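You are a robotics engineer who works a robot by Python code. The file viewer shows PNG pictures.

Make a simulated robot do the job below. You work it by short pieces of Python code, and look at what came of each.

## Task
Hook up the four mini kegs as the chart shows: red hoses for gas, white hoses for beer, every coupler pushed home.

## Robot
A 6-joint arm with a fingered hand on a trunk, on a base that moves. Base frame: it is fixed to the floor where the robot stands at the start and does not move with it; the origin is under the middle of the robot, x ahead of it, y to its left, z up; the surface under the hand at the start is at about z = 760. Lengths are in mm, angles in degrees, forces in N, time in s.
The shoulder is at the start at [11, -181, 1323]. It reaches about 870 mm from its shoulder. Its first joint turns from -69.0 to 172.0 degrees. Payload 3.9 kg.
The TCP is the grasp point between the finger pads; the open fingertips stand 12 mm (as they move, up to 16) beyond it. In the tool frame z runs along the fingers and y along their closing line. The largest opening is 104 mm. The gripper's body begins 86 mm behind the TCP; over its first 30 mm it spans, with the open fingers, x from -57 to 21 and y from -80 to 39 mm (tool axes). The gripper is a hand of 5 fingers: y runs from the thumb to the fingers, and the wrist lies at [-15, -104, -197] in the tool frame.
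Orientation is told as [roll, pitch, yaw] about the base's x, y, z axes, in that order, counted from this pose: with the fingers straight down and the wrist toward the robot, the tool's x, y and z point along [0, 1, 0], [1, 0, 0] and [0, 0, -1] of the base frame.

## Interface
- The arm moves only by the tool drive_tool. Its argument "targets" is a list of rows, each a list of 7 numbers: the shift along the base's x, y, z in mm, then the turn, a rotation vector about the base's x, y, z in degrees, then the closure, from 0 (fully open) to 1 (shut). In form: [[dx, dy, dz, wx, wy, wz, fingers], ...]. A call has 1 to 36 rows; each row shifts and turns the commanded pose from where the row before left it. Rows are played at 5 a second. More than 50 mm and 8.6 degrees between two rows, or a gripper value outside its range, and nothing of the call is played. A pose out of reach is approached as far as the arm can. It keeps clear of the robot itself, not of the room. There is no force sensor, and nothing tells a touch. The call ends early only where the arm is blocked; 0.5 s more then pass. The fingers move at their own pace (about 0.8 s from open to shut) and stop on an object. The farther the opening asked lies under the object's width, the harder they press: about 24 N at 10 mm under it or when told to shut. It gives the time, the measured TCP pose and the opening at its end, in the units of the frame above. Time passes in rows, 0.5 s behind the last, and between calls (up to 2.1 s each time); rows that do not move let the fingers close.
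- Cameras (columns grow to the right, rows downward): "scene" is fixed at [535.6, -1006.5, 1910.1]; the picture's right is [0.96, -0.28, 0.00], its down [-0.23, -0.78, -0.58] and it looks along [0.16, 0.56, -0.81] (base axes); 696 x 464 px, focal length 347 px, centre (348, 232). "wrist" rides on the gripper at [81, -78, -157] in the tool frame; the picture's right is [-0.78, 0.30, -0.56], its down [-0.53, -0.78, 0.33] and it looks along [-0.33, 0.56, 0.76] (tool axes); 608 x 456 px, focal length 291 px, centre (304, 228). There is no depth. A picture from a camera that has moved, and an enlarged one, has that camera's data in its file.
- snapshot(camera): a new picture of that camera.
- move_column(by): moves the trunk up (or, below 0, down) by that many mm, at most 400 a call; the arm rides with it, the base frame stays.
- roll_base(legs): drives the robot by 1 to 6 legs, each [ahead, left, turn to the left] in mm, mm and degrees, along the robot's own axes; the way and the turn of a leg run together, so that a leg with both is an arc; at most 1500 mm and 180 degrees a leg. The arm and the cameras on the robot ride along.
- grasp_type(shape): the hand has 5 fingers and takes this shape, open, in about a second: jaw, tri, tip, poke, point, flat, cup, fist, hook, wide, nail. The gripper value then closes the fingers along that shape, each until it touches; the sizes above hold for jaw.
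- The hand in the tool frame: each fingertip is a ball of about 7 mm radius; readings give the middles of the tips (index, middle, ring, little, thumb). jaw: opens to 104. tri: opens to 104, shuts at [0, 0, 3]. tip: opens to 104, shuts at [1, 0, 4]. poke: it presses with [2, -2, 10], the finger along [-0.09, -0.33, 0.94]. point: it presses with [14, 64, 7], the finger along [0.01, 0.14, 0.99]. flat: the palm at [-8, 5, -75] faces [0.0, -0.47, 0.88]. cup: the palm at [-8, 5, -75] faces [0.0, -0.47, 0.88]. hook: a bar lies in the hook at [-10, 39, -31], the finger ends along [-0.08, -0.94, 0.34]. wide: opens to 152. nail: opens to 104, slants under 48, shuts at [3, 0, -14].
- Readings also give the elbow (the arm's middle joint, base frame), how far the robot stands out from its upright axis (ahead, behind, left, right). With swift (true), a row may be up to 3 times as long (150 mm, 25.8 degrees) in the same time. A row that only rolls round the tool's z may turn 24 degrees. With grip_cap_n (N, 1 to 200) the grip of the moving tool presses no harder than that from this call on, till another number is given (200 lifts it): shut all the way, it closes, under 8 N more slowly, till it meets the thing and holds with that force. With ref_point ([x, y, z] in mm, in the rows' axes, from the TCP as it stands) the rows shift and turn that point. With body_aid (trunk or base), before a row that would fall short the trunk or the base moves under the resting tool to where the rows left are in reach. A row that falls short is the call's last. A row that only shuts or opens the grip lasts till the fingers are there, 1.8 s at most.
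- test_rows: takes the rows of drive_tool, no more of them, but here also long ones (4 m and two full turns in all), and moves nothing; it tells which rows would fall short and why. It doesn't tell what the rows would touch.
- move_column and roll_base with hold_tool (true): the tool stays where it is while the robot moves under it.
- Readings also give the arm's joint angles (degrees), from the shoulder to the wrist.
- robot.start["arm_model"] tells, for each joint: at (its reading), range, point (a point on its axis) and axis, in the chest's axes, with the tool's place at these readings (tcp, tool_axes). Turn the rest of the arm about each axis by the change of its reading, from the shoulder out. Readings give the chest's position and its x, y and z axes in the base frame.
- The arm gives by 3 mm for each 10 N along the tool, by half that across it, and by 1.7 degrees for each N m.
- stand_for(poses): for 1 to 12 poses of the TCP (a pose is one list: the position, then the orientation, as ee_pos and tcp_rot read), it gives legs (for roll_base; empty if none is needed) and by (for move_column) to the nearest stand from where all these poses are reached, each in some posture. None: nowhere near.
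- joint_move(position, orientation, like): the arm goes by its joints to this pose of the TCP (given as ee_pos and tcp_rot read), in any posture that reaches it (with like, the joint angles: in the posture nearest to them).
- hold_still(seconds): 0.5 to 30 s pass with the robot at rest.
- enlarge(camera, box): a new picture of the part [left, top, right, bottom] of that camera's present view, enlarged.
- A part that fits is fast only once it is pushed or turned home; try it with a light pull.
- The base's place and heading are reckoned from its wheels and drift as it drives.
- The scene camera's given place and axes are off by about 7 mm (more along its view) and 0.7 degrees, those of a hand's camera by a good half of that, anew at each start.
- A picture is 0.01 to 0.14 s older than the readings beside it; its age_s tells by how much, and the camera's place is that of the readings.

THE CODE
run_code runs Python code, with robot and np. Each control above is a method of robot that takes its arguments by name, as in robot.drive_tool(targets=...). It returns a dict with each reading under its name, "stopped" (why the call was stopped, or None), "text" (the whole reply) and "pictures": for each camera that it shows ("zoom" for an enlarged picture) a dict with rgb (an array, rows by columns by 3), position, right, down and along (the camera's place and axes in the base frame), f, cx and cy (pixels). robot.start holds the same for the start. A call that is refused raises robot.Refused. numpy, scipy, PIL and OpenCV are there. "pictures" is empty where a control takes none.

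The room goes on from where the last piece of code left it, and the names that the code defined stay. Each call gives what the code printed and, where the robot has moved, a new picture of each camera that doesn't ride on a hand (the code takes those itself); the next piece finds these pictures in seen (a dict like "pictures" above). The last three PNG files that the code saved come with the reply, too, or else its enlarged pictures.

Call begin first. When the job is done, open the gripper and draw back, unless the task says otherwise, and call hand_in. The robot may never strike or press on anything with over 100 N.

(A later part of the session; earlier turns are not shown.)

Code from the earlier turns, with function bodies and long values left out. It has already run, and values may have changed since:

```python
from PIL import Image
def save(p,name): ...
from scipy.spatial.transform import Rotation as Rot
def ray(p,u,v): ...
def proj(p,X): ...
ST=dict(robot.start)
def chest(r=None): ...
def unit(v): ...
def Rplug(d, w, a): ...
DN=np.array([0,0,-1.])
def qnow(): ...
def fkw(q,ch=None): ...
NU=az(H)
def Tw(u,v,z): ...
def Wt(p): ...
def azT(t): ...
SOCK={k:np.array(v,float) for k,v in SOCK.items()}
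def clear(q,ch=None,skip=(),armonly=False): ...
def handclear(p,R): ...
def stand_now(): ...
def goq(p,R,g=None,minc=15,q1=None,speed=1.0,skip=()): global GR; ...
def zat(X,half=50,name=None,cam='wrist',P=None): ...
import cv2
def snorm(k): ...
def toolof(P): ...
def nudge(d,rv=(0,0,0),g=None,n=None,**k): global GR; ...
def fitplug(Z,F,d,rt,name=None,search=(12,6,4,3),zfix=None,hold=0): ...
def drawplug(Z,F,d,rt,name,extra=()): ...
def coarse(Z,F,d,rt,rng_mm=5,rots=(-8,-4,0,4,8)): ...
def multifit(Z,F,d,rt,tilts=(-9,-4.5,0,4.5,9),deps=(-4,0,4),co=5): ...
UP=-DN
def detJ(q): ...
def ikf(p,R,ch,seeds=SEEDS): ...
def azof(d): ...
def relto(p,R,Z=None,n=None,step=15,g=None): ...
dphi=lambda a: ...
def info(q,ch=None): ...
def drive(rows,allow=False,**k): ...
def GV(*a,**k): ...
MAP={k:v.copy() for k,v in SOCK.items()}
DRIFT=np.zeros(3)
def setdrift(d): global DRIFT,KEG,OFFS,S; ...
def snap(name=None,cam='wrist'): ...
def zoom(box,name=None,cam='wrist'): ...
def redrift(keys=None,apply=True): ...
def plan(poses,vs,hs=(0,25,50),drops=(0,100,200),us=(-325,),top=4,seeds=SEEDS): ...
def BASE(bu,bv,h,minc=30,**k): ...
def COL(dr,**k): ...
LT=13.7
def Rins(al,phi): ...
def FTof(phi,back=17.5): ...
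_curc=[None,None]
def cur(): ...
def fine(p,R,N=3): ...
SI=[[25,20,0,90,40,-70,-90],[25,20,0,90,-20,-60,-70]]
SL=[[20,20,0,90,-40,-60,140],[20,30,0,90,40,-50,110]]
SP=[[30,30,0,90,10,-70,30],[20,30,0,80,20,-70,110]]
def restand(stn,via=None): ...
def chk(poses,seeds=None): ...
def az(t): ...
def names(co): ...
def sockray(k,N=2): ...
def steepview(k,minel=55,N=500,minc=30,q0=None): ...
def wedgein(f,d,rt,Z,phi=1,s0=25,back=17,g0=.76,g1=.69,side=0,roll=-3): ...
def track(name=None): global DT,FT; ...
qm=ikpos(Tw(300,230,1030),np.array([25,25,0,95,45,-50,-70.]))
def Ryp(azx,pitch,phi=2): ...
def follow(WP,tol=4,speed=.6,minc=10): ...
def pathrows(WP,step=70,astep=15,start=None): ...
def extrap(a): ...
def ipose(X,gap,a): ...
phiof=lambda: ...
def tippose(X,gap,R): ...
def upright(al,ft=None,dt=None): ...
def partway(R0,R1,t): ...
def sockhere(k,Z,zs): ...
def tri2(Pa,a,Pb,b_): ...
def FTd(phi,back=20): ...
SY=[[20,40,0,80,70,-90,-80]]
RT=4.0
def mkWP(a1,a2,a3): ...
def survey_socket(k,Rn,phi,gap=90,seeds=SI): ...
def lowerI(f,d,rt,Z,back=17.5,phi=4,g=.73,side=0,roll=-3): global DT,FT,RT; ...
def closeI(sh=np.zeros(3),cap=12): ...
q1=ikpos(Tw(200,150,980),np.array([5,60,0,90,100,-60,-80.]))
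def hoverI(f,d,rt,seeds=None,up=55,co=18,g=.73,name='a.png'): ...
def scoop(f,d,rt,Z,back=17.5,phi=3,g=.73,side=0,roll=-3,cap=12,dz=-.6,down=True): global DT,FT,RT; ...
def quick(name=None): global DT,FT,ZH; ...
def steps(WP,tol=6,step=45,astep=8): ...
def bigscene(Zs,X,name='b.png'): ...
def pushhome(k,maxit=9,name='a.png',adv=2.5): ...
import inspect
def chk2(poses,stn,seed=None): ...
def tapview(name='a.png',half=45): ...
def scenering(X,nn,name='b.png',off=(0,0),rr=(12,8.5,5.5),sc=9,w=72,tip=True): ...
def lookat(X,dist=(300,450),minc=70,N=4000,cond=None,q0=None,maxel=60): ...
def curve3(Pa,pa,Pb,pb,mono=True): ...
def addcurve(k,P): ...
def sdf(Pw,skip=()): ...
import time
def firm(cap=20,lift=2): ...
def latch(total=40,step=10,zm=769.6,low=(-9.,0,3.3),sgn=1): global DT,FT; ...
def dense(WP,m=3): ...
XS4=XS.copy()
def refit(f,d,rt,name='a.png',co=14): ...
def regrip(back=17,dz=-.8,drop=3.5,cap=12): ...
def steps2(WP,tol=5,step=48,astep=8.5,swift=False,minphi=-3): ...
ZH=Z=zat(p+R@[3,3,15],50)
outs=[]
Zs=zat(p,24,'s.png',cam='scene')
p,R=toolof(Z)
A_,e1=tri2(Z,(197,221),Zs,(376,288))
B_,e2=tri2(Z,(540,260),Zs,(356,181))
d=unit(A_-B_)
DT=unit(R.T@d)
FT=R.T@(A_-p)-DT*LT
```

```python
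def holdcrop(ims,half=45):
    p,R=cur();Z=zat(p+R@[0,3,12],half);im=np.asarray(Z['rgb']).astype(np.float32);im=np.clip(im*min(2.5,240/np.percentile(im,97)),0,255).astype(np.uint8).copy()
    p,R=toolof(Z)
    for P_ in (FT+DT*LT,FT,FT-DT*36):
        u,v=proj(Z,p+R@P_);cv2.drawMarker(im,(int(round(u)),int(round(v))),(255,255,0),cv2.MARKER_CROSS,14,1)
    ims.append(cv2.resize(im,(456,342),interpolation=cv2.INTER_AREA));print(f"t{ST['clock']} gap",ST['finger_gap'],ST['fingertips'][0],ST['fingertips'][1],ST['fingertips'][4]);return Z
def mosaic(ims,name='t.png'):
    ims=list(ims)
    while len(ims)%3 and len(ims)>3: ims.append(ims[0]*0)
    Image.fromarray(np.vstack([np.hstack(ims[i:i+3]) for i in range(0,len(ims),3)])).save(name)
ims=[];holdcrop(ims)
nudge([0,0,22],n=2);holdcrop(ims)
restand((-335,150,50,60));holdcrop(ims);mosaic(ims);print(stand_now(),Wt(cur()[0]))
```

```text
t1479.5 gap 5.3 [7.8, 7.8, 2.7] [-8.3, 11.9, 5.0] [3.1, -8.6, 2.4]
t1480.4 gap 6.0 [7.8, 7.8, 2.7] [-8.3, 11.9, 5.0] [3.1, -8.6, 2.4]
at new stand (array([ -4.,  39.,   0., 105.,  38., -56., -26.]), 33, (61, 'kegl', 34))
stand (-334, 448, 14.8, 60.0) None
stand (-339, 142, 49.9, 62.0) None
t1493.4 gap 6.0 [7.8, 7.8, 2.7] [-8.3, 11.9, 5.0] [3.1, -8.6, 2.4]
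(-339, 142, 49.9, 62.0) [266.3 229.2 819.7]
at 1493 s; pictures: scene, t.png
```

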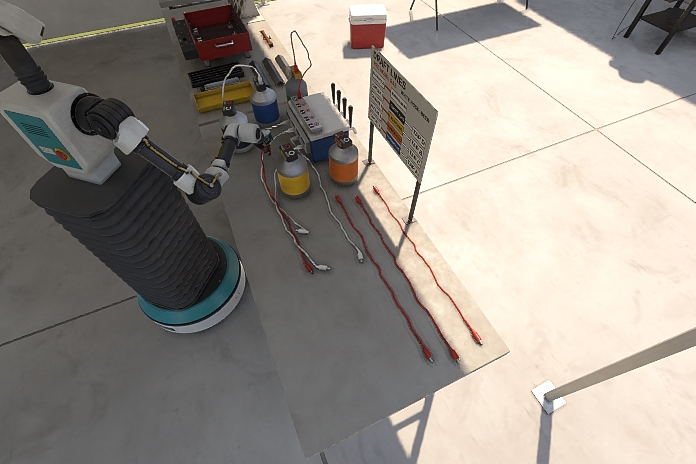

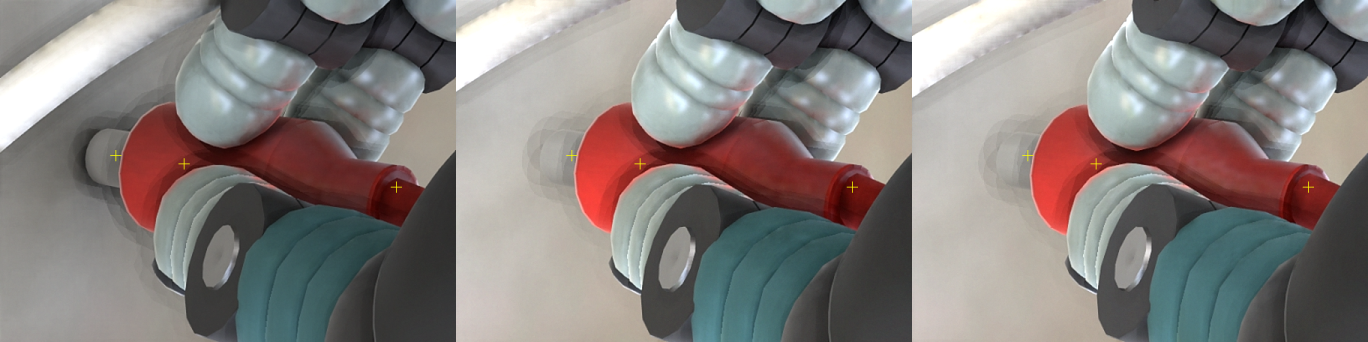

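```python
R1=upright(-12)
WD=[(Tw(290,232,875),R1),(Tw(330,225,945),R1),(Tw(385,205,1015),R1),(Tw(440,185,1030),R1)]
chk(WD);ims=[]
for w_ in WD:
    drive(pathrows([w_],step=25,astep=6));holdcrop(ims)
    if ST['finger_gap']<4: break
mosaic(ims);Zs=zoom([220,90,380,280],'s.png','scene')
```

```text
(array([  6.,  39.,   0., 106.,  35., -70., -25.]), 32, (96, 'kegl', 17), [(91, 'kegs', 5), (92, 'plC', 11)])
   (array([ 13.,  47.,   0., 104.,  44., -75., -25.]), 34, (138, 'kegl', 17), [(104, 'box', 11), (106, 'man', 11)])
   (array([ 26.,  52.,   0.,  95.,  52., -81., -32.]), 32, (140, 'kegl', 9), [(116, 'man', 9), (118, 'kegl', 8)])
   (array([ 39.,  49.,   0.,  78.,  50., -83., -44.]), 30, (132, 'kegl', 9), [(104, 'man', 9), (123, 'box', 9)])
t1495.1 gap 5.8 [7.8, 7.8, 2.7] [-8.3, 11.9, 5.0] [3.1, -8.6, 2.4]
t1496.4 gap 5.9 [7.8, 7.8, 2.7] [-8.3, 11.9, 5.0] [3.1, -8.6, 2.4]
t1498.2 gap 5.9 [8.0, 7.4, 2.9] [-8.4, 12.7, 5.1] [4.3, -9.2, 3.4]
t1500.5 gap 4.5 [7.2, 8.0, 3.9] [-9.2, 5.9, 3.1] [1.6, -4.9, 0.3]
at 1501 s; pictures: scene, t.png, s.png
```

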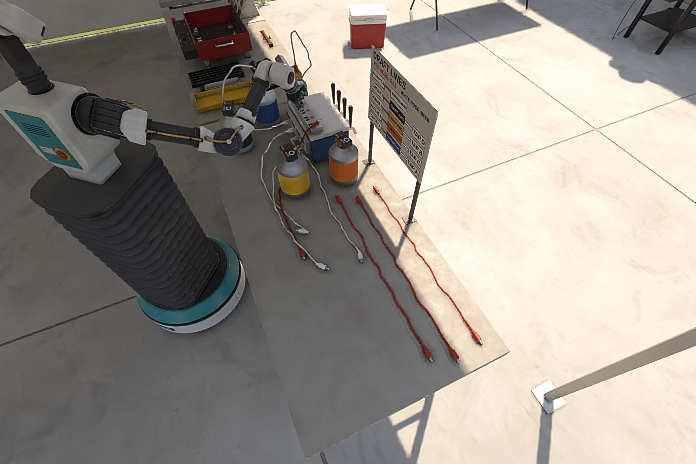

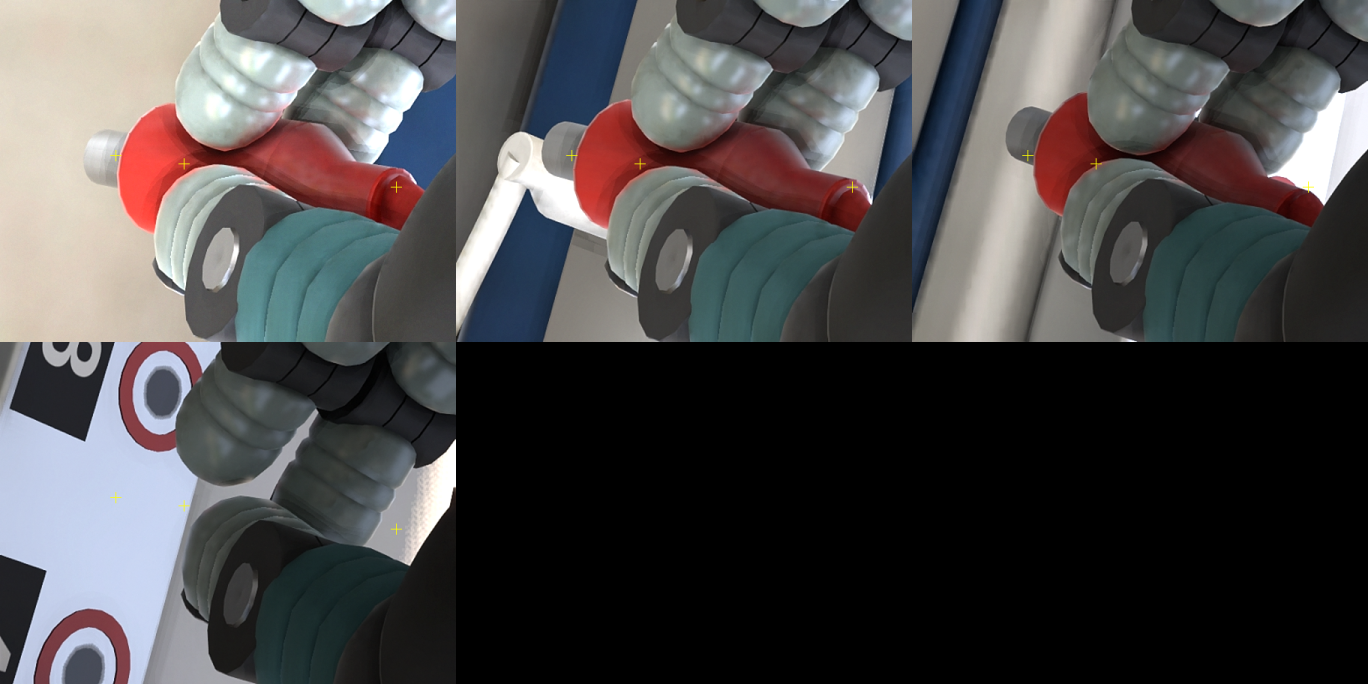

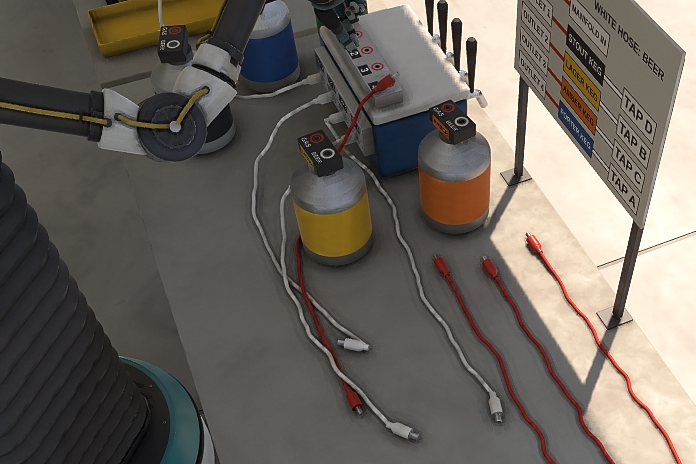

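```python
nudge([0,0,40]-NU*10,g=.73,n=2)
W=snap();save(W,'w.png');Zs=zat(SOCK['o4'],30,'s.png',cam='scene')
ob=redrift(['o3','o2','o1'])
```

```text
o3 [ 0.7 10.9  0. ] size-based [ 3.  12.1 -3. ] 1.0
   o2 [-0.6 10.8  0. ] size-based [ 1.4 12.4 -2.7] 1.0
   o1 [-2.  10.7  0. ] size-based [-0.2 12.8 -2.5] 1.0
drift [-0.6 10.8  0. ]
at 1502 s; pictures: scene, w.png, s.png
```

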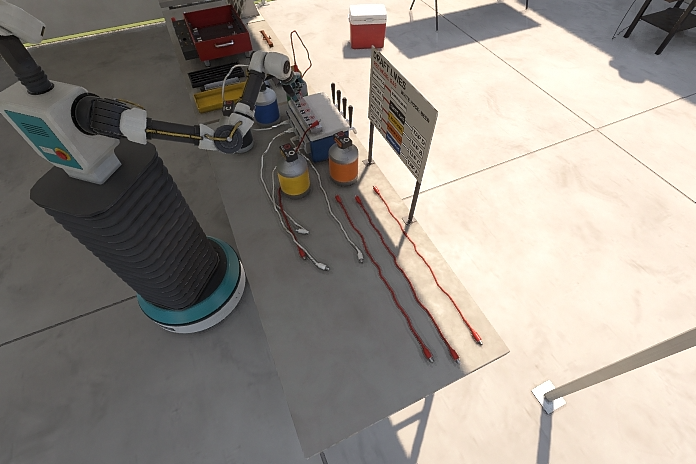

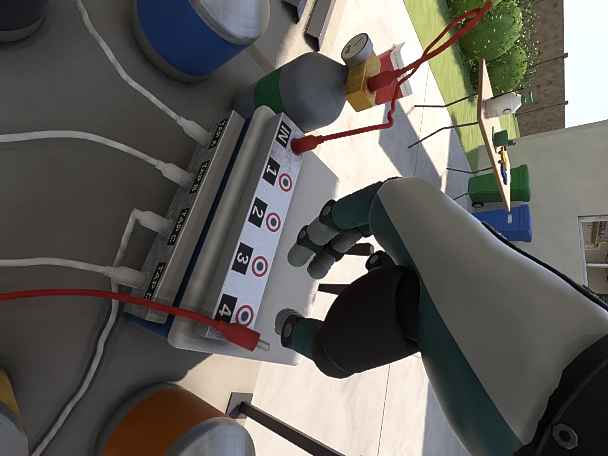

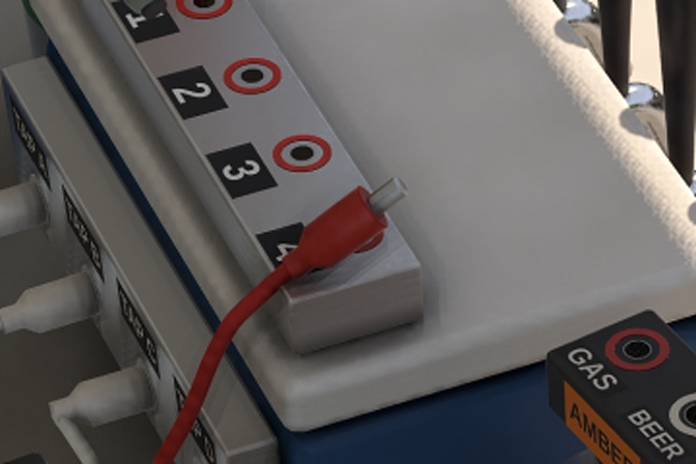

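```python
Zs=zat(SOCK['o4'],30,cam='scene')
A_,e1=tri2(W,(268,347),Zs,(402,186));B_,e2=tri2(W,(219,327),Zs,(290,268))
print(Wt(A_),e1,Wt(B_),e2,np.linalg.norm(A_-B_));d=unit(A_-B_);print(azof(d),np.degrees(np.arcsin(d[2])))
Z=zat(A_-d*22,45)
out=multifit(Z,A_-d*LT,d,4.0,co=5)
for F,dd,q in out[:4]: print(Wt(F),azof(dd),np.degrees(np.arcsin(dd[2])).round(1),round(q,2))
drawplug(Z,*out[0][:2],4.0,'a.png');print(Wt(SOCK['o4']))
```

```text
[507.2 144.1 978.7] 1.7346585266111125 [462.7 149.2 953.2] 3.2700108149312634 51.49919475377066
-6.5 29.582581502886846
[500.  145.2 969.8] -9.4 32.9 0.79
[500.  145.2 969.8] -9.4 32.9 0.79
[499.9 145.2 969.9] -9.4 32.8 0.79
[500.1 145.2 969.7] -9.4 33.0 0.79
[493.2 166.2 945.9]
at 1502 s; pictures: a.png
```

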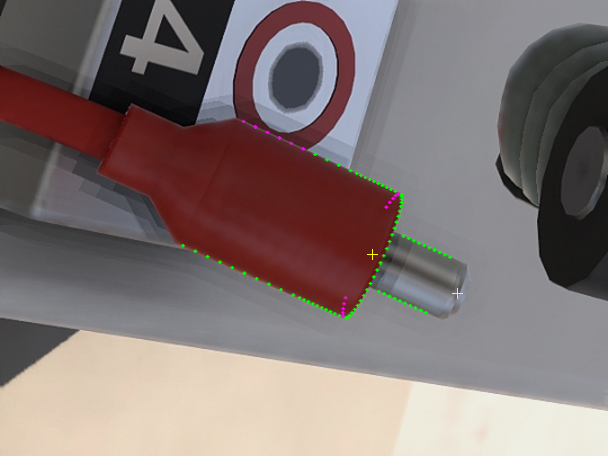

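```python
Fm,dm,_=out[0];FmT=Fm-DRIFT
def gripposeI(F,d,phi,roll,back=16.5,zp=2.8):
    w=Rot.from_rotvec(d*np.radians(roll)).as_matrix()@DN;R=Rplug(d,w,phi)
    return F-d*back-R@[0,0,zp],R
def Rswing(al,el,phi):
    # plug in the vertical plane across the approach azimuth al; el=elevation of the plug direction
    d=azT(al+90)*np.cos(np.radians(el))+UP*np.sin(np.radians(el));return Rplug(d,azT(al),phi)
res=[]
for phi in (6,15):
  for al in (-35,-50):
    for roll in (-15,-30):
        p0,R0=gripposeI(Fm,dm,phi,roll);X4=SOCK['o4']
        Rf=Rswing(al,-90,phi)
        WP=[(p0-R0[:,2]*40,R0),(p0,R0),(Tw(485,160,1060),partway(R0,Rswing(al,50,phi),.5)),(Tw(480,170,1160),Rswing(al,50,phi)),(Tw(480,175,1150),Rswing(al,0,phi)),(Tw(480,175,1100),Rswing(al,-50,phi)),(X4+UP*70-Rf@FTof(phi,17),Rf),(X4-Rf@FTof(phi,17),Rf)]
        hc=min(handclear(*w_)[0] for w_ in WP)
        o=plan(WP,range(200,701,100),hs=(15,30,45,60),drops=(60,150,240),us=(-335,),seeds=SP+SL,top=0)
        print(phi,al,roll,'z',Wt(R0[:,2]+NU*300.7).round(2),hc,o[0] if o else None)
```

```text
6 -35 -15 z [ 0.6 -0.3 -0.8] (3, 'man', 15) (6.2, 6, (51, 'kegl', 15), (-335, 200, 60, 60), [[40, 37, 46, -33, -106, 143], [46, 37, 31, -35, -96, 147], [39, 36, 39, -60, -98, 149], [34, 40, 43, -83, -96, 152], [8, 51, 66, -78, -80, 109], [-19, 69, 84, -52, -69, 72], [-23, 71, 87, -29, -56, 32], [-10, 54, 75, -46, -46, 28]])
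6 -35 -30 z [ 0.5 -0.6 -0.7] (3, 'man', 15) (-5.4, -5, (6, 'man', 15), (-335, 200, 45, 240), [[82, 20, 27, -69, -111, 127], [83, 22, 20, -67, -107, 133], [70, 23, 45, -84, -97, 125], [64, 29, 58, -97, -81, 127], [46, 40, 81, -81, -57, 78], [33, 50, 99, -40, -51, 16], [34, 49, 103, -11, -63, -34], [25, 47, 100, -19, -55, -25]])
6 -50 -15 z [ 0.6 -0.3 -0.8] (3, 'man', 5) (7.1, 7, (26, 'kegs', 9), (-335, 300, 45, 150), [[52, 32, 57, -42, -106, 125], [53, 32, 47, -42, -99, 130], [56, 30, 42, -71, -96, 136], [59, 33, 34, -98, -94, 144], [34, 42, 66, -89, -71, 92], [17, 51, 86, -56, -58, 38], [18, 49, 89, -28, -59, -13], [15, 44, 81, -38, -52, -4]])
6 -50 -30 z [ 0.5 -0.6 -0.7] (3, 'man', 5) (-5.4, -5, (6, 'man', 15), (-335, 200, 45, 240), [[82, 20, 27, -69, -111, 127], [83, 22, 20, -67, -107, 133], [79, 22, 29, -88, -103, 131], [77, 26, 35, -108, -94, 132], [55, 33, 70, -95, -65, 76], [45, 36, 90, -56, -57, 9], [46, 34, 92, -32, -69, -38], [38, 33, 89, -36, -64, -28]])
15 -35 -15 z [ 0.7 -0.4 -0.6] (12, 'man', 15) (10.3, 10, (45, 'kegs', 11), (-335, 200, 45, 150), [[56, 20, 50, -56, -103, 135], [59, 21, 38, -55, -96, 142], [54, 22, 44, -81, -91, 144], [51, 28, 48, -103, -82, 150], [30, 40, 75, -90, -55, 101], [20, 46, 93, -45, -43, 30], [27, 41, 94, -13, -57, -31], [21, 38, 88, -21, -48, -23]])
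15 -35 -30 z [ 0.6 -0.6 -0.6] (10, 'man', 8) (-5.3, 4, (2, 'box', 15), (-335, 200, 45, 240), [[72, 20, 41, -72, -109, 127], [73, 22, 34, -69, -105, 132], [64, 25, 52, -86, -93, 129], [59, 32, 62, -97, -76, 134], [40, 46, 87, -74, -53, 83], [30, 57, 104, -26, -53, 19], [39, 50, 103, -2, -70, -36], [28, 49, 102, -8, -62, -27]])
15 -50 -15 z [ 0.7 -0.4 -0.6] (12, 'man', 15) (9.3, 10, (24, 'man', 15), (-335, 300, 45, 150), [[44, 32, 64, -44, -103, 131], [46, 33, 54, -44, -96, 136], [49, 31, 47, -74, -93, 141], [52, 35, 39, -100, -90, 149], [26, 47, 73, -82, -67, 97], [11, 59, 92, -42, -59, 41], [20, 52, 91, -16, -64, -15], [16, 47, 85, -24, -57, -8]])
15 -50 -30 z [ 0.6 -0.6 -0.6] (10, 'man', 8) (-1.3, 3, (8, 'kegs', 9), (-335, 300, 45, 150), [[54, 27, 41, -61, -102, 137], [58, 28, 28, -61, -96, 143], [54, 30, 35, -81, -95, 145], [52, 35, 39, -100, -90, 149], [26, 47, 73, -82, -67, 97], [11, 59, 92, -42, -59, 41], [20, 52, 91, -16, -64, -15], [16, 47, 85, -24, -57, -8]])
at 1502 s; pictures: none, as the robot has not moved
```

```python
def o4path(Fm,dm,X4,phi,al,roll):
    p0,R0=gripposeI(Fm,dm,phi,roll);Rf=Rswing(al,-90,phi);o=Wt(X4)-[493,166,0];T_=lambda u,v,z:Tw(u+o[0],v+o[1],z)
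    return [(p0-R0[:,2]*35,R0),(p0,R0),(T_(478,158,1060),partway(R0,Rswing(al,45,phi),.35)),(T_(465,165,1150),partway(R0,Rswing(al,45,phi),.8)),(T_(470,170,1140),Rswing(al,0,phi)),(T_(478,172,1095),Rswing(al,-50,phi)),(X4+UP*70-Rf@FTof(phi,17),Rf),(X4-Rf@FTof(phi,17),Rf)]
t0=time.time()
for phi in (12,18):
  for al in (-25,-40):
    for roll in (8,-4):
        WP=o4path(Fm,dm,SOCK['o4'],phi,al,roll);hc=min(handclear(*w_)[0] for w_ in WP)
        o=plan(WP,range(100,401,50),hs=(40,50,60),drops=(100,150,200),us=(-335,),seeds=SP+SL,top=0)
        print(phi,al,roll,hc,o[0] if o else None)
print(time.time()-t0)
```

```text
12 -25 8 (9, 'man', 15) (14.7, 15, (40, 'kegl', 13), (-335, 100, 50, 100), [[47, 22, 61, -35, -98, 141], [50, 22, 49, -36, -91, 144], [51, 19, 50, -63, -89, 142], [47, 21, 51, -93, -83, 143], [28, 34, 67, -101, -56, 111], [19, 39, 82, -65, -33, 45], [24, 34, 85, -22, -43, -30], [20, 31, 76, -34, -34, -18]])
12 -25 -4 (9, 'man', 15) (13.2, 13, (55, 'kegl', 12), (-335, 200, 40, 150), [[56, 17, 57, -48, -100, 131], [59, 18, 47, -47, -94, 136], [55, 16, 55, -69, -88, 131], [48, 20, 63, -91, -75, 134], [30, 36, 77, -95, -46, 107], [23, 41, 90, -48, -28, 30], [28, 37, 95, -5, -47, -44], [23, 33, 88, -14, -37, -37]])
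12 -40 8 (9, 'man', 15) (19.4, 19, (60, 'kegs', 11), (-335, 350, 40, 100), [[29, 42, 78, -11, -94, 136], [34, 38, 68, -15, -86, 135], [37, 33, 67, -46, -86, 133], [37, 33, 60, -80, -81, 140], [18, 46, 69, -89, -61, 114], [3, 58, 83, -59, -42, 62], [11, 51, 86, -18, -42, -12], [10, 45, 76, -32, -33, -3]])
12 -40 -4 (9, 'man', 15) (18.4, 18, (45, 'kegs', 11), (-335, 350, 40, 100), [[37, 33, 66, -30, -95, 133], [41, 32, 55, -32, -87, 136], [41, 30, 58, -56, -87, 135], [38, 33, 57, -83, -82, 141], [18, 46, 69, -89, -61, 114], [3, 58, 83, -59, -42, 62], [11, 51, 86, -18, -42, -12], [10, 45, 76, -32, -33, -3]])
18 -25 8 (14, 'man', 15) (16.1, 16, (37, 'kegl', 13), (-335, 200, 40, 150), [[46, 21, 74, -37, -97, 133], [49, 21, 65, -37, -91, 137], [49, 18, 66, -63, -83, 134], [45, 22, 66, -91, -71, 139], [27, 40, 79, -93, -43, 113], [22, 44, 93, -34, -28, 23], [31, 38, 95, 2, -53, -45], [25, 35, 90, -5, -43, -40]])
18 -25 -4 (14, 'man', 15) (15.9, 16, (37, 'kegl', 13), (-335, 200, 40, 150), [[52, 16, 60, -51, -97, 135], [55, 17, 50, -50, -91, 140], [52, 17, 58, -71, -85, 136], [45, 22, 64, -93, -72, 140], [27, 40, 79, -93, -43, 113], [22, 44, 93, -34, -28, 23], [31, 38, 95, 2, -53, -45], [25, 35, 90, -5, -43, -40]])
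18 -40 8 (14, 'man', 15) (21.6, 22, (60, 'kegs', 12), (-335, 300, 40, 100), [[31, 33, 78, -23, -91, 139], [35, 31, 67, -26, -84, 141], [39, 27, 64, -56, -83, 139], [39, 29, 57, -89, -80, 146], [20, 42, 71, -93, -56, 115], [11, 50, 86, -52, -38, 48], [21, 42, 87, -13, -49, -25], [18, 38, 79, -22, -40, -17]])
18 -40 -4 (14, 'man', 15) (20.7, 21, (51, 'kegs', 11), (-335, 300, 40, 100), [[38, 27, 65, -40, -92, 138], [42, 26, 53, -41, -85, 142], [43, 25, 55, -65, -85, 141], [40, 29, 54, -91, -81, 147], [20, 42, 71, -93, -56, 115], [11, 50, 86, -52, -38, 48], [21, 42, 87, -13, -49, -25], [18, 38, 79, -22, -40, -17]])
65.26177382469177
at 1502 s; pictures: none, as the robot has not moved
```

```python
nudge([0,0,30]-NU*40,n=2)
restand((-335,325,40,100));print(stand_now())
ob=redrift(['o3','o2','o1','o4'])
Fm=FmT+DRIFT
WP=o4path(Fm,dm,SOCK['o4'],10,-40,4);chk(WP,seeds=SP)
```

```text
at new stand None
Traceback (most recent call last):
  File "code363", line 2, in <module>
    restand((-335,325,40,100));print(stand_now())
    ~~~~~~~^^^^^^^^^^^^^^^^^^^
  File "code126", line 4, in restand
    if q is None or qscore(q)<0 or clear(q,ch)[0]<25: raise Halt('hold pose not good at new stand')
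                                                      ^^^^^^^^^^^^^^^^^^^^^^^^^^^^^^^^^^^^^^^^^^^^^
Halt: hold pose not good at new stand
at 1503 s; pictures: scene
```

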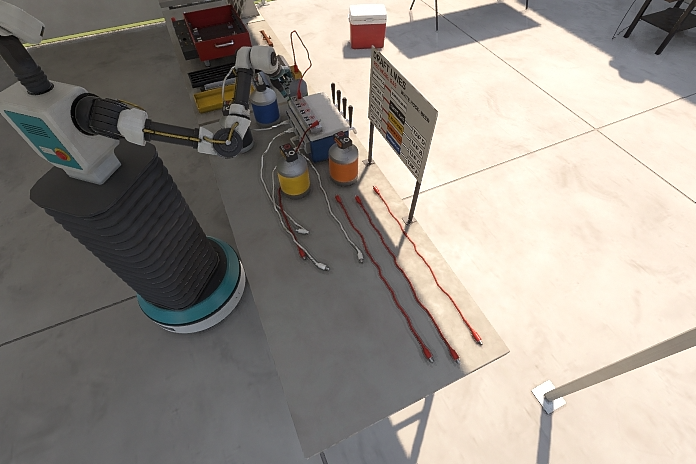

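```python
print(clear(qnow()),Wt(cur()[0]))
BASE(-335,325,40,minc=35);print(clear(qnow()),Wt(cur()[0]))
q1=ikf(Tw(430,190,1120),gripposeI(Fm,dm,10,4)[1],chest(),[[30,40,0,78,-15,-92,136]]);print(info(q1));GV(*fkw(q1),q1=q1,g=.73)
COL(100,hold_tool=True);print(stand_now())
ob=redrift(['o3','o2','o1','o4']);save(snap(),'w.png')
Fm=FmT+DRIFT
WP=o4path(Fm,dm,SOCK['o4'],10,-40,4);chk(WP,seeds=SP)
```

```text
(172, 'kegl', 26) [ 389.5  186.8 1102.3]
stand (-331, 334, 40.4, 62.0) None
(180, 'plIN', 9) [ 391.6  255.3 1102. ]
q[44, 32, 0, 80, -28, -108, 121] T[430, 190, 1120] det -1.12 d[87, -18, -45] z[68, -4, -73] cl(106, 'kegs', 26)
NOT MOVED would fall short: row 7, 8, 9, 10, 11, 12 (row 7: the arm is stretched; short by 4.0 mm and 6.0 degrees; another posture of the arm reaches the last pose; with body_aid the robot looks for a place from which the rows are in reach) [  43.9   31.9    0.    79.6  -27.9 -108.1  121.3]
Traceback (most recent call last):
  File "code364", line 3, in <module>
    q1=ikf(Tw(430,190,1120),gripposeI(Fm,dm,10,4)[1],chest(),[[30,40,0,78,-15,-92,136]]);print(info(q1));GV(*fkw(q1),q1=q1,g=.73)
                                                                                                         ~~^^^^^^^^^^^^^^^^^^^^^^
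  File "code66", line 25, in GV
    def GV(*a,**k): must(govia(*a,**k))
                    ~~~~^^^^^^^^^^^^^^^
  File "code66", line 22, in must
    if not ok: raise Halt('move not made')
               ^^^^^^^^^^^^^^^^^^^^^^^^^^^
Halt: move not made
at 1505 s; pictures: scene
```

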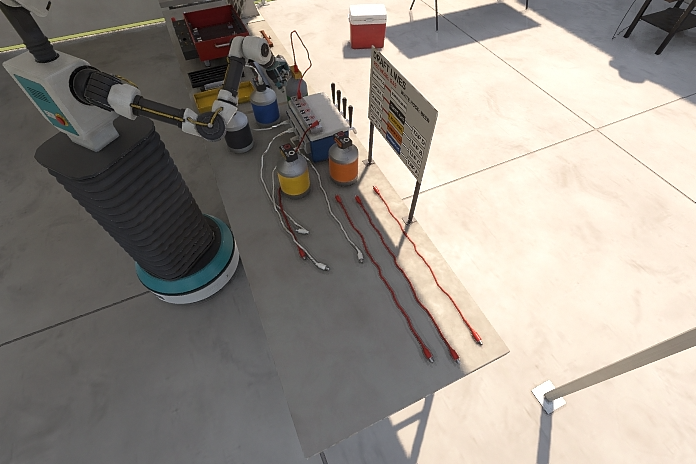

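```python
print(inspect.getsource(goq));print(np.round(qnow()))
qm=np.array([30,42,0,92,5,-80,45.]);print(info(qm));GV(*fkw(qm),q1=qm,g=.73)
q1=ikf(Tw(430,190,1080),gripposeI(Fm,dm,10,4)[1],chest(),[[30,40,0,78,-15,-92,136]]);print(info(q1));GV(*fkw(q1),q1=q1,g=.73)
COL(100,hold_tool=True);print(stand_now())
ob=redrift(['o3','o2','o1','o4']);save(snap(),'w.png')
Fm=FmT+DRIFT
WP=o4path(Fm,dm,SOCK['o4'],10,-40,4);chk(WP,seeds=SP)
```

```text
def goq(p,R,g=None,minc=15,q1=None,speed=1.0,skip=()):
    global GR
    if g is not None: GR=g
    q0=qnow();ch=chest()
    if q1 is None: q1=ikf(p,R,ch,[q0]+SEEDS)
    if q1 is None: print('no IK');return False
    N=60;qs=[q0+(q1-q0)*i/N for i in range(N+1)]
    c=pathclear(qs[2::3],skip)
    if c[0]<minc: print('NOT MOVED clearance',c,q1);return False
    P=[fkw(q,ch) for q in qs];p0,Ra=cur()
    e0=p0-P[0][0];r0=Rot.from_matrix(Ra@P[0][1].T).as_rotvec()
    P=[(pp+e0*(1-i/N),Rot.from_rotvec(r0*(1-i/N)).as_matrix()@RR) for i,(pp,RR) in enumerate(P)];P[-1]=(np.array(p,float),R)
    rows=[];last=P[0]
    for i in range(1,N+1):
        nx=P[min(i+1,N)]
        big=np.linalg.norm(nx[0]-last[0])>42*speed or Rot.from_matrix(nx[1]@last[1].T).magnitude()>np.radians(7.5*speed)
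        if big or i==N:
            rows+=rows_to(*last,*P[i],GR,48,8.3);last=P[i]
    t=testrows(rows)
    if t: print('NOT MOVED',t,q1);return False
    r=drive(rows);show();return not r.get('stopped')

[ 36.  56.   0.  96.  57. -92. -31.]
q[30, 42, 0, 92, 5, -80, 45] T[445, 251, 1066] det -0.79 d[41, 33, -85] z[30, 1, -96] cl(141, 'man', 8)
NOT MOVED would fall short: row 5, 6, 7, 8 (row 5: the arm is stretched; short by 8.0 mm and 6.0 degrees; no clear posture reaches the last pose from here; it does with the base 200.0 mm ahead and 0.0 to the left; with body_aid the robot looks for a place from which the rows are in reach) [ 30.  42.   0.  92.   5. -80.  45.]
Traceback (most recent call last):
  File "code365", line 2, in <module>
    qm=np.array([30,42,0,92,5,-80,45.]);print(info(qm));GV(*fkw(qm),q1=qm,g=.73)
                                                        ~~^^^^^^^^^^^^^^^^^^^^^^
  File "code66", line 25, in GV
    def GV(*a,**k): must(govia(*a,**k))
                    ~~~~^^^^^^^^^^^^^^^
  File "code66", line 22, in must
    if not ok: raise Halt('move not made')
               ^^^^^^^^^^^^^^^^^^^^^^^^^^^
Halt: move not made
at 1505 s; pictures: scene
```

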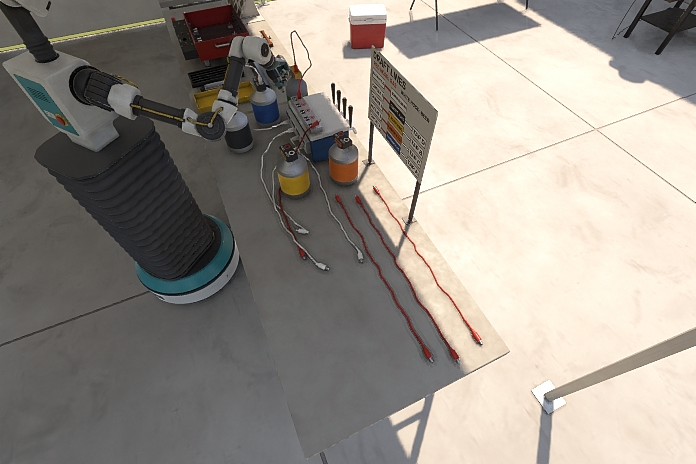

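```python
print(fkw(qnow())[0],cur()[0]); print(ST['text'])
for d in ([50,0,0],[0,0,-40],[100,0,-40]):
    print(d,robot.test_rows(targets=[[*map(float,d),0,0,0,.73]])['text'][:300])
```

```text
[ 645.7  354.4 1105. ] [ 649.1  350.9 1102. ]
clock: 1505.2
ee_pos: [649.1, 350.9, 1102.0]
tcp_rot: [-20.1, 5.4, 77.1]
finger_gap: 28.1
shape: tri
fingertips: [[8.3, 21.4, 3.7], [-9.5, 20.7, 4.3], [-25.2, -6.9, -55.2], [-36.6, -7.8, -62.2], [0.9, -21.7, 3.5]]
joint angles: [36.4, 56.5, 0.0, 95.8, 56.9, -91.6, -31.1]
elbow: [359.5, 131.4, 1126.8]
trunk travel left (down, up): [-363.0, 94.0]
robot x, y, heading: [-76.9, 326.5, 48.5]
stands out: [560.0, 291.0, 287.0, 565.0]
chest position: [-90.8, 304.4, 1260.0]
chest axes: [[0.66, 0.7508, -0.0258], [-0.751, 0.6603, 0.0041], [0.0201, 0.0167, 0.9997]]
[50, 0, 0] every row is in reach
fingertips at the last pose, as now bent (base frame): [[697.0, 372.0, 1093.0], [714.0, 369.0, 1099.0], [704.0, 348.0, 1163.0], [712.0, 346.0, 1173.0], [695.0, 329.0, 1101.0]]
[0, 0, -40] every row is in reach
fingertips at the last pose, as now bent (base frame): [[647.0, 372.0, 1053.0], [664.0, 369.0, 1059.0], [654.0, 348.0, 1123.0], [662.0, 346.0, 1133.0], [645.0, 329.0, 1061.0]]
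[100, 0, -40] every row is in reach
fingertips at the last pose, as now bent (base frame): [[747.0, 372.0, 1053.0], [764.0, 369.0, 1059.0], [754.0, 348.0, 1123.0], [762.0, 346.0, 1133.0], [745.0, 329.0, 1061.0]]
at 1505 s; pictures: scene
```

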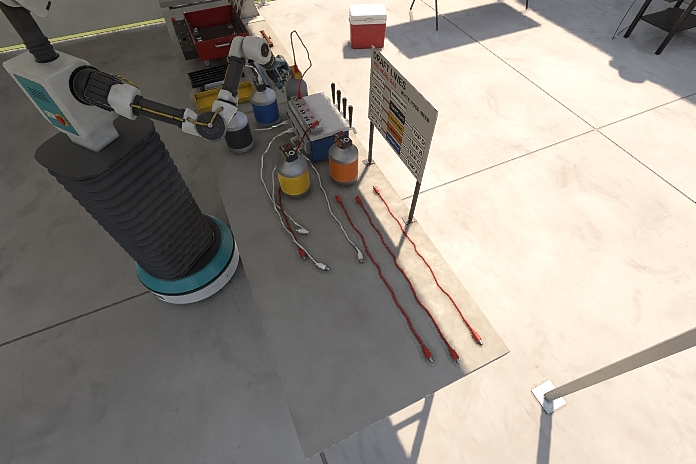

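```python
q0=qnow()
for t in (.2,.4,.6,.8,1.):
    qq=q0+(qm-q0)*t;p,R=fkw(qq);p0,R0=cur();rv=Rot.from_matrix(R@R0.T).as_rotvec(degrees=True)
    print(t,np.round(qq),Wt(p).round(),round(detJ(qq),2),robot.test_rows(targets=[[*map(float,p-p0),*map(float,rv),.73]])['text'].split('\n')[0][:260])
```

```text
0.2 [ 35.  54.   0.  95.  47. -89. -16.] [ 401.  256. 1092.] -0.6 would fall short: row 1 (row 1: joint 5 at its end (1 is at the shoulder); short by 9.0 mm and 72.0 degrees; another posture of the arm reaches the last pose; with body_aid the robot looks for a place from which the rows are in reach)
0.4 [ 34.  51.   0.  94.  36. -87.  -1.] [ 413.  254. 1081.] -0.64 would fall short: row 1 (row 1: joint 5 at its end (1 is at the shoulder); short by 19.0 mm and 59.0 degrees; no clear posture reaches the last pose from here; it does with the base 100.0 mm ahead and 0.0 to the left; it does with the tool turned by [16.0, -6.
0.6 [ 33.  48.   0.  94.  26. -85.  15.] [ 425.  252. 1073.] -0.69 would fall short: row 1 (row 1: the arm is stretched; short by 19.0 mm and 30.0 degrees; no clear posture reaches the last pose from here; it does with the base 200.0 mm ahead and 0.0 to the left; with body_aid the robot looks for a place from which the rows a
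0.8 [ 31.  45.   0.  93.  15. -82.  30.] [ 436.  251. 1068.] -0.74 would fall short: row 1 (row 1: the arm is stretched; short by 25.0 mm and 26.0 degrees; no clear posture reaches the last pose from here; it does with the base 200.0 mm ahead and 0.0 to the left; with body_aid the robot looks for a place from which the rows a
1.0 [ 30.  42.   0.  92.   5. -80.  45.] [ 445.  251. 1066.] -0.79 would fall short: row 1 (row 1: the arm is stretched; short by 27.0 mm and 21.0 degrees; no clear posture reaches the last pose from here; it does with the base 200.0 mm ahead and 0.0 to the left; with body_aid the robot looks for a place from which the rows a
at 1505 s; pictures: scene
```

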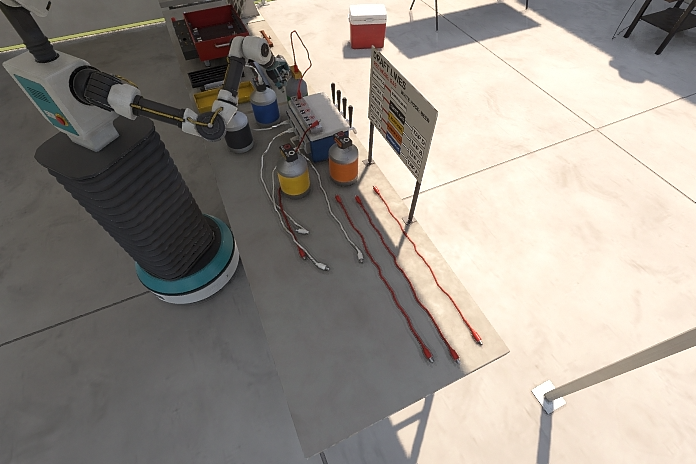

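```python
am=robot.start['arm_model']; print({k:(v if k in('tcp','tool_axes') else '...') for k,v in am.items()} if isinstance(am,dict) else am)
import types
used={}
for nm,f_ in list(globals().items()):
    if isinstance(f_,types.FunctionType) and f_.__globals__ is globals():
        def names(c):
            import dis
            s={i.argval for i in dis.get_instructions(c) if i.opname in('LOAD_GLOBAL',)}
            for k in c.co_consts:
                if isinstance(k,types.CodeType): s|=names(k)
            return s
        for g_n in names(f_.__code__):
            if g_n in globals() and not isinstance(globals()[g_n],(types.FunctionType,types.ModuleType,type)): used.setdefault(g_n,[]).append(nm)
print({k:v[:3] for k,v in used.items()})
```

```text
{'at': '...', 'range': '...', 'point': '...', 'axis': '...', 'slides': '...', 'tcp': [438.0, -294.6, -228.7], 'tool_axes': [[0.0, 1.0, -0.0064], [1.0, 0.0, 0.0041], [0.0041, -0.0064, -1.0]]}
{'R0': ['rpy2R', 'R2rpy'], '_curc': ['cur'], 'ST': ['cur', 'show', 'chest'], 'robot': ['drive', 'snap', 'zoom'], 'DL': ['snap', 'zoom'], 'Q0': ['fk'], 'PT': ['fk', 'ikf'], 'TA0': ['fk'], 'AX': ['fk'], 'TCP0': ['fk'], 'RG': ['ik', 'margin', 'ikall'], 'IDX': ['ik', 'margin', 'plan'], 'rng': ['ikall', '_govia', 'viewspot'], 'GR': ['go', 'goq', 'nudge'], 'NU': ['Tw', 'Wt', 'sdf'], 'NV': ['Tw', 'Wt', 'sdf'], 'H': ['azT', 'stand2ch', 'stand_now'], 'SOFT': ['sdf'], 'CURVES': ['sdf', 'addcurve'], 'DRIFT': ['sdf', 'setdrift', 'scorr'], 'HS': ['spheres', 'clear', 'handclear'], 'SEEDS': ['goq', 'govia', '_govia'], 'S': ['zat', 'setdrift'], 'CR': ['camnow', 'lookpose', 'toolof'], 'CP': ['camnow', 'lookpose', 'toolof'], 'RO': ['ring', 'ring3d', 'ringline'], 'SOCK': ['observe', '_sdf0', 'setdrift'], 'ZT': ['pickpose', 'tableplug', 'fromscene'],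 'DN': ['pickpose', 'Rtap', 'Rins'], 'MODE': ['plugmodel', 'inhand', 'profiles'], 'LT': ['drawplug', 'inspose', 'look'], 'KEG': ['_sdf0', 'sdkeg', 'sdf0'], 'PLUGGED': ['_sdf0', 'redrift', 'sdf0'], 'DT': ['ikpos', 'gopos', 'info'], 'OFF0': ['setdrift'], 'S0': ['setdrift'], 'MAP': ['setdrift', 'redrift', 'measure'], 'DS': ['scorr'], 'FT': ['grab', 'inspose', 'look'], 'LB': ['silh', 'plugmodelR'], 'RB': ['silh', '_plugF', 'plugmodelR'], 'XS': ['look', 'tipstate', 'scenelook'], 'RT': ['look', 'scenelook', 'track'], 'n': ['look', 'tipstate', 'push'], 'ims': ['plugpos'], 'p0': ['mstate'], '_aa': ['_plugF'], '_bs': ['_plugF'], '_ts': ['_plugF'], 'SN': ['plugmodelR'], 'SE': ['plugmodelR', 'adjust'], 'RN': ['plugmodelR'], 'HPOLY': ['viewspot', 'steepview'], 'CMD': ['begin_push', 'rep', 'mv'], 'SL': ['survey'], 'SP': ['survey', 'restand', 'chk'], 'SI': ['survey'], 'QTR': ['travel'], 'ft': ['tcp_for_index'], 'Rv': ['tcp_for_index'], 'used': ['names'], 'Rb': ['mkWP'], 'pb': ['mkWP'], 'SY': ['hoverI', 'chk2'], 'LOOPS': ['sdf0'], 'OFFS': ['sdf0'], 'UP': ['Rswing', 'o4path']}
at 1505 s; pictures: none, as the robot has not moved
```

```python
R0=np.array([[0,1.,0],[1.,0,0],[0,0,-1.]]).T
print(_curc)
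```

```text
[{'stopped': None, 'text': 'clock: 1505.2\nee_pos: [649.1, 350.9, 1102.0]\ntcp_rot: [-20.1, 5.4, 77.1]\nfinger_gap: 28.1\nshape: tri\nfingertips: [[8.3, 21.4, 3.7], [-9.5, 20.7, 4.3], [-25.2, -6.9, -55.2], [-36.6, -7.8, -62.2], [0.9, -21.7, 3.5]]\njoint angles: [36.4, 56.5, 0.0, 95.8, 56.9, -91.6, -31.1]\nelbow: [359.5, 131.4, 1126.8]\ntrunk travel left (down, up): [-363.0, 94.0]\nrobot x, y, heading: [-76.9, 326.5, 48.5]\nstands out: [560.0, 291.0, 287.0, 565.0]\nchest position: [-90.8, 304.4, 1260.0]\nchest axes: [[0.66, 0.7508, -0.0258], [-0.751, 0.6603, 0.0041], [0.0201, 0.0167, 0.9997]]', 'clock': 1505.2, 'ee_pos': [649.1, 350.9, 1102.0], 'tcp_rot': [-20.1, 5.4, 77.1], 'finger_gap': 28.1, 'shape': 'tri', 'fingertips': [[8.3, 21.4, 3.7], [-9.5, 20.7, 4.3], [-25.2, -6.9, -55.2], [-36.6, -7.8, -62.2], [0.9, -21.7, 3.5]], 'joint angles': [36.4, 56.5, 0.0, 95.8, 56.9, -91.6, -31.1], 'elbow': [359.5, 131.4, 1126.8], 'trunk travel left (down, up)': [-363.0, 94.0], 'robot x, y, heading': [-76.9, 326.5, 48.5], 'stands out': [560.0, 291.0, 287.0, 565.0], 'chest position': [-90.8, 304.4, 1260.0], 'chest axes': [[0.66, 0.7508, -0.0258], [-0.751, 0.6603, 0.0041], [0.0201, 0.0167, 0.9997]], 'pictures': {}}, (array([ 649.1,  350.9, 1102. ]), array([[-0.2,  0.6,  0.8],
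       [ 0.8, -0.4,  0.5],
       [ 0.6,  0.7, -0.4]]))]
at 1505 s; pictures: none, as the robot has not moved
```

```python
def rpy2R(r,_R=np.array([[0,1.,0],[1.,0,0],[0,0,-1.]])): return Rot.from_euler('xyz',r,degrees=True).as_matrix()@_R
def R2rpy(R,_R=np.array([[0,1.,0],[1.,0,0],[0,0,-1.]])): return Rot.from_matrix(R@_R.T).as_euler('xyz',degrees=True)
_curc[0]=None
print(np.degrees(Rot.from_matrix(fkw(qnow())[1]@cur()[1].T).magnitude()),np.degrees(Rot.from_matrix(toolof(snap())[1]@cur()[1].T).magnitude()))
qm=np.array([30,42,0,92,5,-80,45.]);GV(*fkw(qm),q1=qm,g=.73)
q1=ikf(Tw(430,190,1080),gripposeI(Fm,dm,10,4)[1],chest(),[[30,40,0,78,-15,-92,136]]);print(info(q1));GV(*fkw(q1),q1=q1,g=.73)
COL(100,hold_tool=True);print(stand_now())
ob=redrift(['o3','o2','o1','o4']);save(snap(),'w.png')
Fm=FmT+DRIFT
WP=o4path(Fm,dm,SOCK['o4'],10,-40,4);chk(WP,seeds=SP)
```

```text
0.18135613892838534 0.052584954130198626
t 1508.2 pos [702.9, 354.4, 1065.3] rot [3.4, -17.0, -1.5] gap 28.1 q [30.1, 41.4, 0.0, 92.8, 4.0, -80.9, 45.0] base [-76.9, 326.5, 48.5] stop None
q[39, 32, 0, 79, -26, -105, 126] T[430, 190, 1080] det -1.14 d[87, -18, -45] z[68, -4, -73] cl(95, 'kegs', 26)
t 1512.1 pos [698.0, 291.9, 1080.5] rot [43.3, 3.5, -89.0] gap 28.1 q [39.0, 31.3, 0.0, 80.2, -27.0, -105.8, 125.7] base [-76.9, 326.5, 48.5] stop None
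stand (-331, 334, 40.4, 100.0) None
(-331, 334, 40.4, 100.0)
   o2 [-1.7 15.9  0. ] size-based [-0.4 16.5 -4.2] 1.0
drift [-1.7 15.9  0. ]
   (array([ 36.,  35.,   0.,  72., -21., -96., 132.]), 17, (92, 'kegs', 12), [(57, 'man', 10), (68, 'box', 11)])
   (array([ 39.,  34.,   0.,  62., -23., -88., 133.]), 25, (86, 'kegs', 11), [(23, 'man', 10), (34, 'box', 11)])
   (array([ 41.,  30.,   0.,  62., -52., -88., 132.]), 25, (56, 'kegs', 11), [(100, 'man', 11), (115, 'box', 11)])
   (array([ 41.,  30.,   0.,  57., -83., -83., 139.]), 29, (63, 'kegs', 11), [(134, 'plpB', 0), (137, 'kegs', 0)])
   (array([ 22.,  42.,   0.,  68., -92., -62., 111.]), 43, (97, 'box', 15), [(112, 'kegs', 0), (119, 'man', 12)])
   (array([  8.,  52.,   0.,  82., -62., -42.,  56.]), 30, (85, 'kegl', 13), [(118, 'box', 12), (119, 'man', 7)])
   (array([ 14.,  47.,   0.,  85., -23., -42., -14.]), 30, (109, 'kegs', 15), [(77, 'man', 15), (98, 'box', 15)])
   (array([ 12.,  41.,   0.,  75., -37., -34.,  -3.]), 22, (93, 'kegs', 15), [(7, 'man', 15), (28, 'box', 15)])
at 1513 s; pictures: scene, w.png
```

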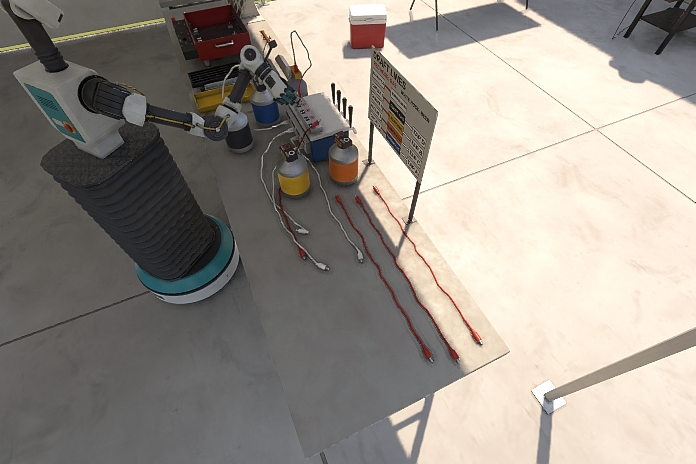

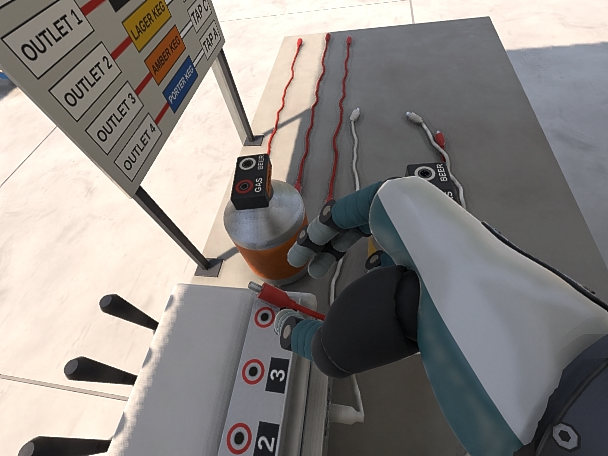

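```python
nudge(-NU*12+[0,0,-30],n=2)
rays=sockray('o4',N=3)
XS=np.mean([o_+d_*(946.2-o_[2])/d_[2] for o_,d_,x_ in rays],0);print(Wt(XS),[Wt(r_[2]) for r_ in rays]);XS4=XS.copy()
d_=XS-MAP['o4'];d_[2]=0;setdrift(d_);Fm=FmT+DRIFT
def airfit(F,d,rt,name='a.png',co=6):
    Z=zat(F-d*8,50);out=multifit(Z,F,d,rt,co=co,tilts=(-5,0,5),deps=(-3,0,3));p,R=toolof(Z)
    for F_,d_,q in out[:3]: print(Wt(F_),azof(d_),np.degrees(np.arcsin(d_[2])).round(1),round(q,2),'tool',R.T@(F_-p))
    drawplug(Z,*out[0][:2],rt,name);return out[0][0],out[0][1],Z
pg,Rg=gripposeI(Fm,dm,10,4)
relto(pg-Rg[:,2]*42-dm*8,Rg,step=15)
F2,d2,Z=airfit(Fm,dm,4.0);print(Wt(Fm))
```

```text
[495.4 171.6 946.2] [array([497.2, 171.1, 942.8]), array([497.3, 170.8, 942.8]), array([496.7, 169.4, 941.1])]
[500.  149.7 971.1] -8.9 32.8 0.81 tool [22.5  2.6 46.6]
[500.  149.7 971.1] -8.9 32.9 0.81 tool [22.5  2.6 46.7]
[500.  149.7 971.1] -8.9 32.8 0.81 tool [22.5  2.6 46.7]
[502.2 150.7 969.8]
at 1517 s; pictures: scene, a.png
```

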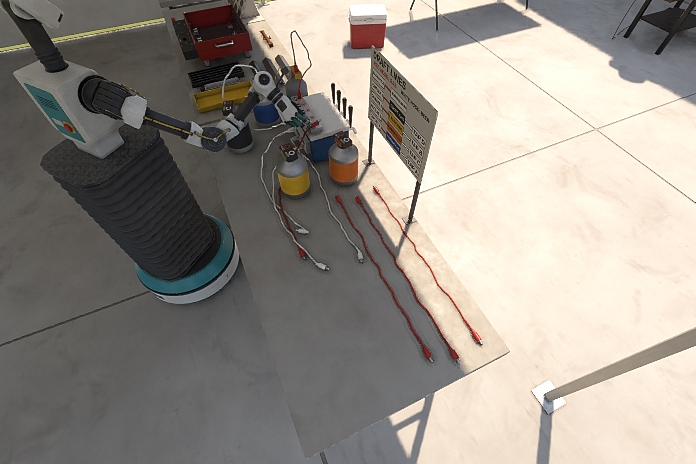

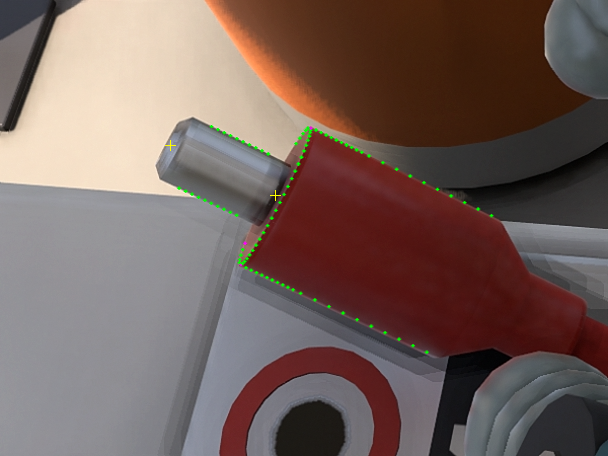

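```python
pg,Rg=gripposeI(F2,d2,8,4,back=16.5,zp=3.0)
relto(pg-Rg[:,2]*12,Rg,Z,step=12);relto(pg,Rg,step=6)
F3,d3,Z=airfit(F2,d2,4.0,co=3)
pg,Rg=gripposeI(F3,d3,8,4,back=16.5,zp=3.0);fine(pg,Rg,N=2)
nudge([0,0,0],g=.8,grip_cap_n=12,n=1);nudge([0,0,0],g=1.);print(ST['finger_gap'],ST['fingertips'])
RT=4.0;FT,DT=np.array([16.4,0,5.3]),dphi(8);quick('b.png')
```

```text
[500.1 149.4 969.2] -9.2 33.3 0.7 tool [13.  -0.4  7.7]
[500.1 149.4 969.3] -9.2 33.3 0.7 tool [13.  -0.4  7.7]
[500.  149.4 969.3] -9.2 33.3 0.7 tool [13.  -0.5  7.6]
  fine [-0.3  0.6 -3.3] [-0.  -0.6 -0.3]
13.7 [[8.7, 8.4, 2.0], [-9.4, 8.0, 0.5], [-24.9, -6.1, -63.8], [-36.4, -6.4, -69.2], [1.2, -2.0, -1.7]]
t1522.7 quick F [ 8.3 -0.8  3.8] phi 18.7 yaw -4.2 pinch [ 0.  -0.2  1. ] score 0.33 gap 13.7
Traceback (most recent call last):
  File "code372", line 6, in <module>
    RT=4.0;FT,DT=np.array([16.4,0,5.3]),dphi(8);quick('b.png')
                                                ~~~~~^^^^^^^^^
  File "code271", line 20, in quick
    if q<.45: raise Halt('poor in-hand fit')
              ^^^^^^^^^^^^^^^^^^^^^^^^^^^^^^
Halt: poor in-hand fit
at 1523 s; pictures: scene, a.png, b.png
```

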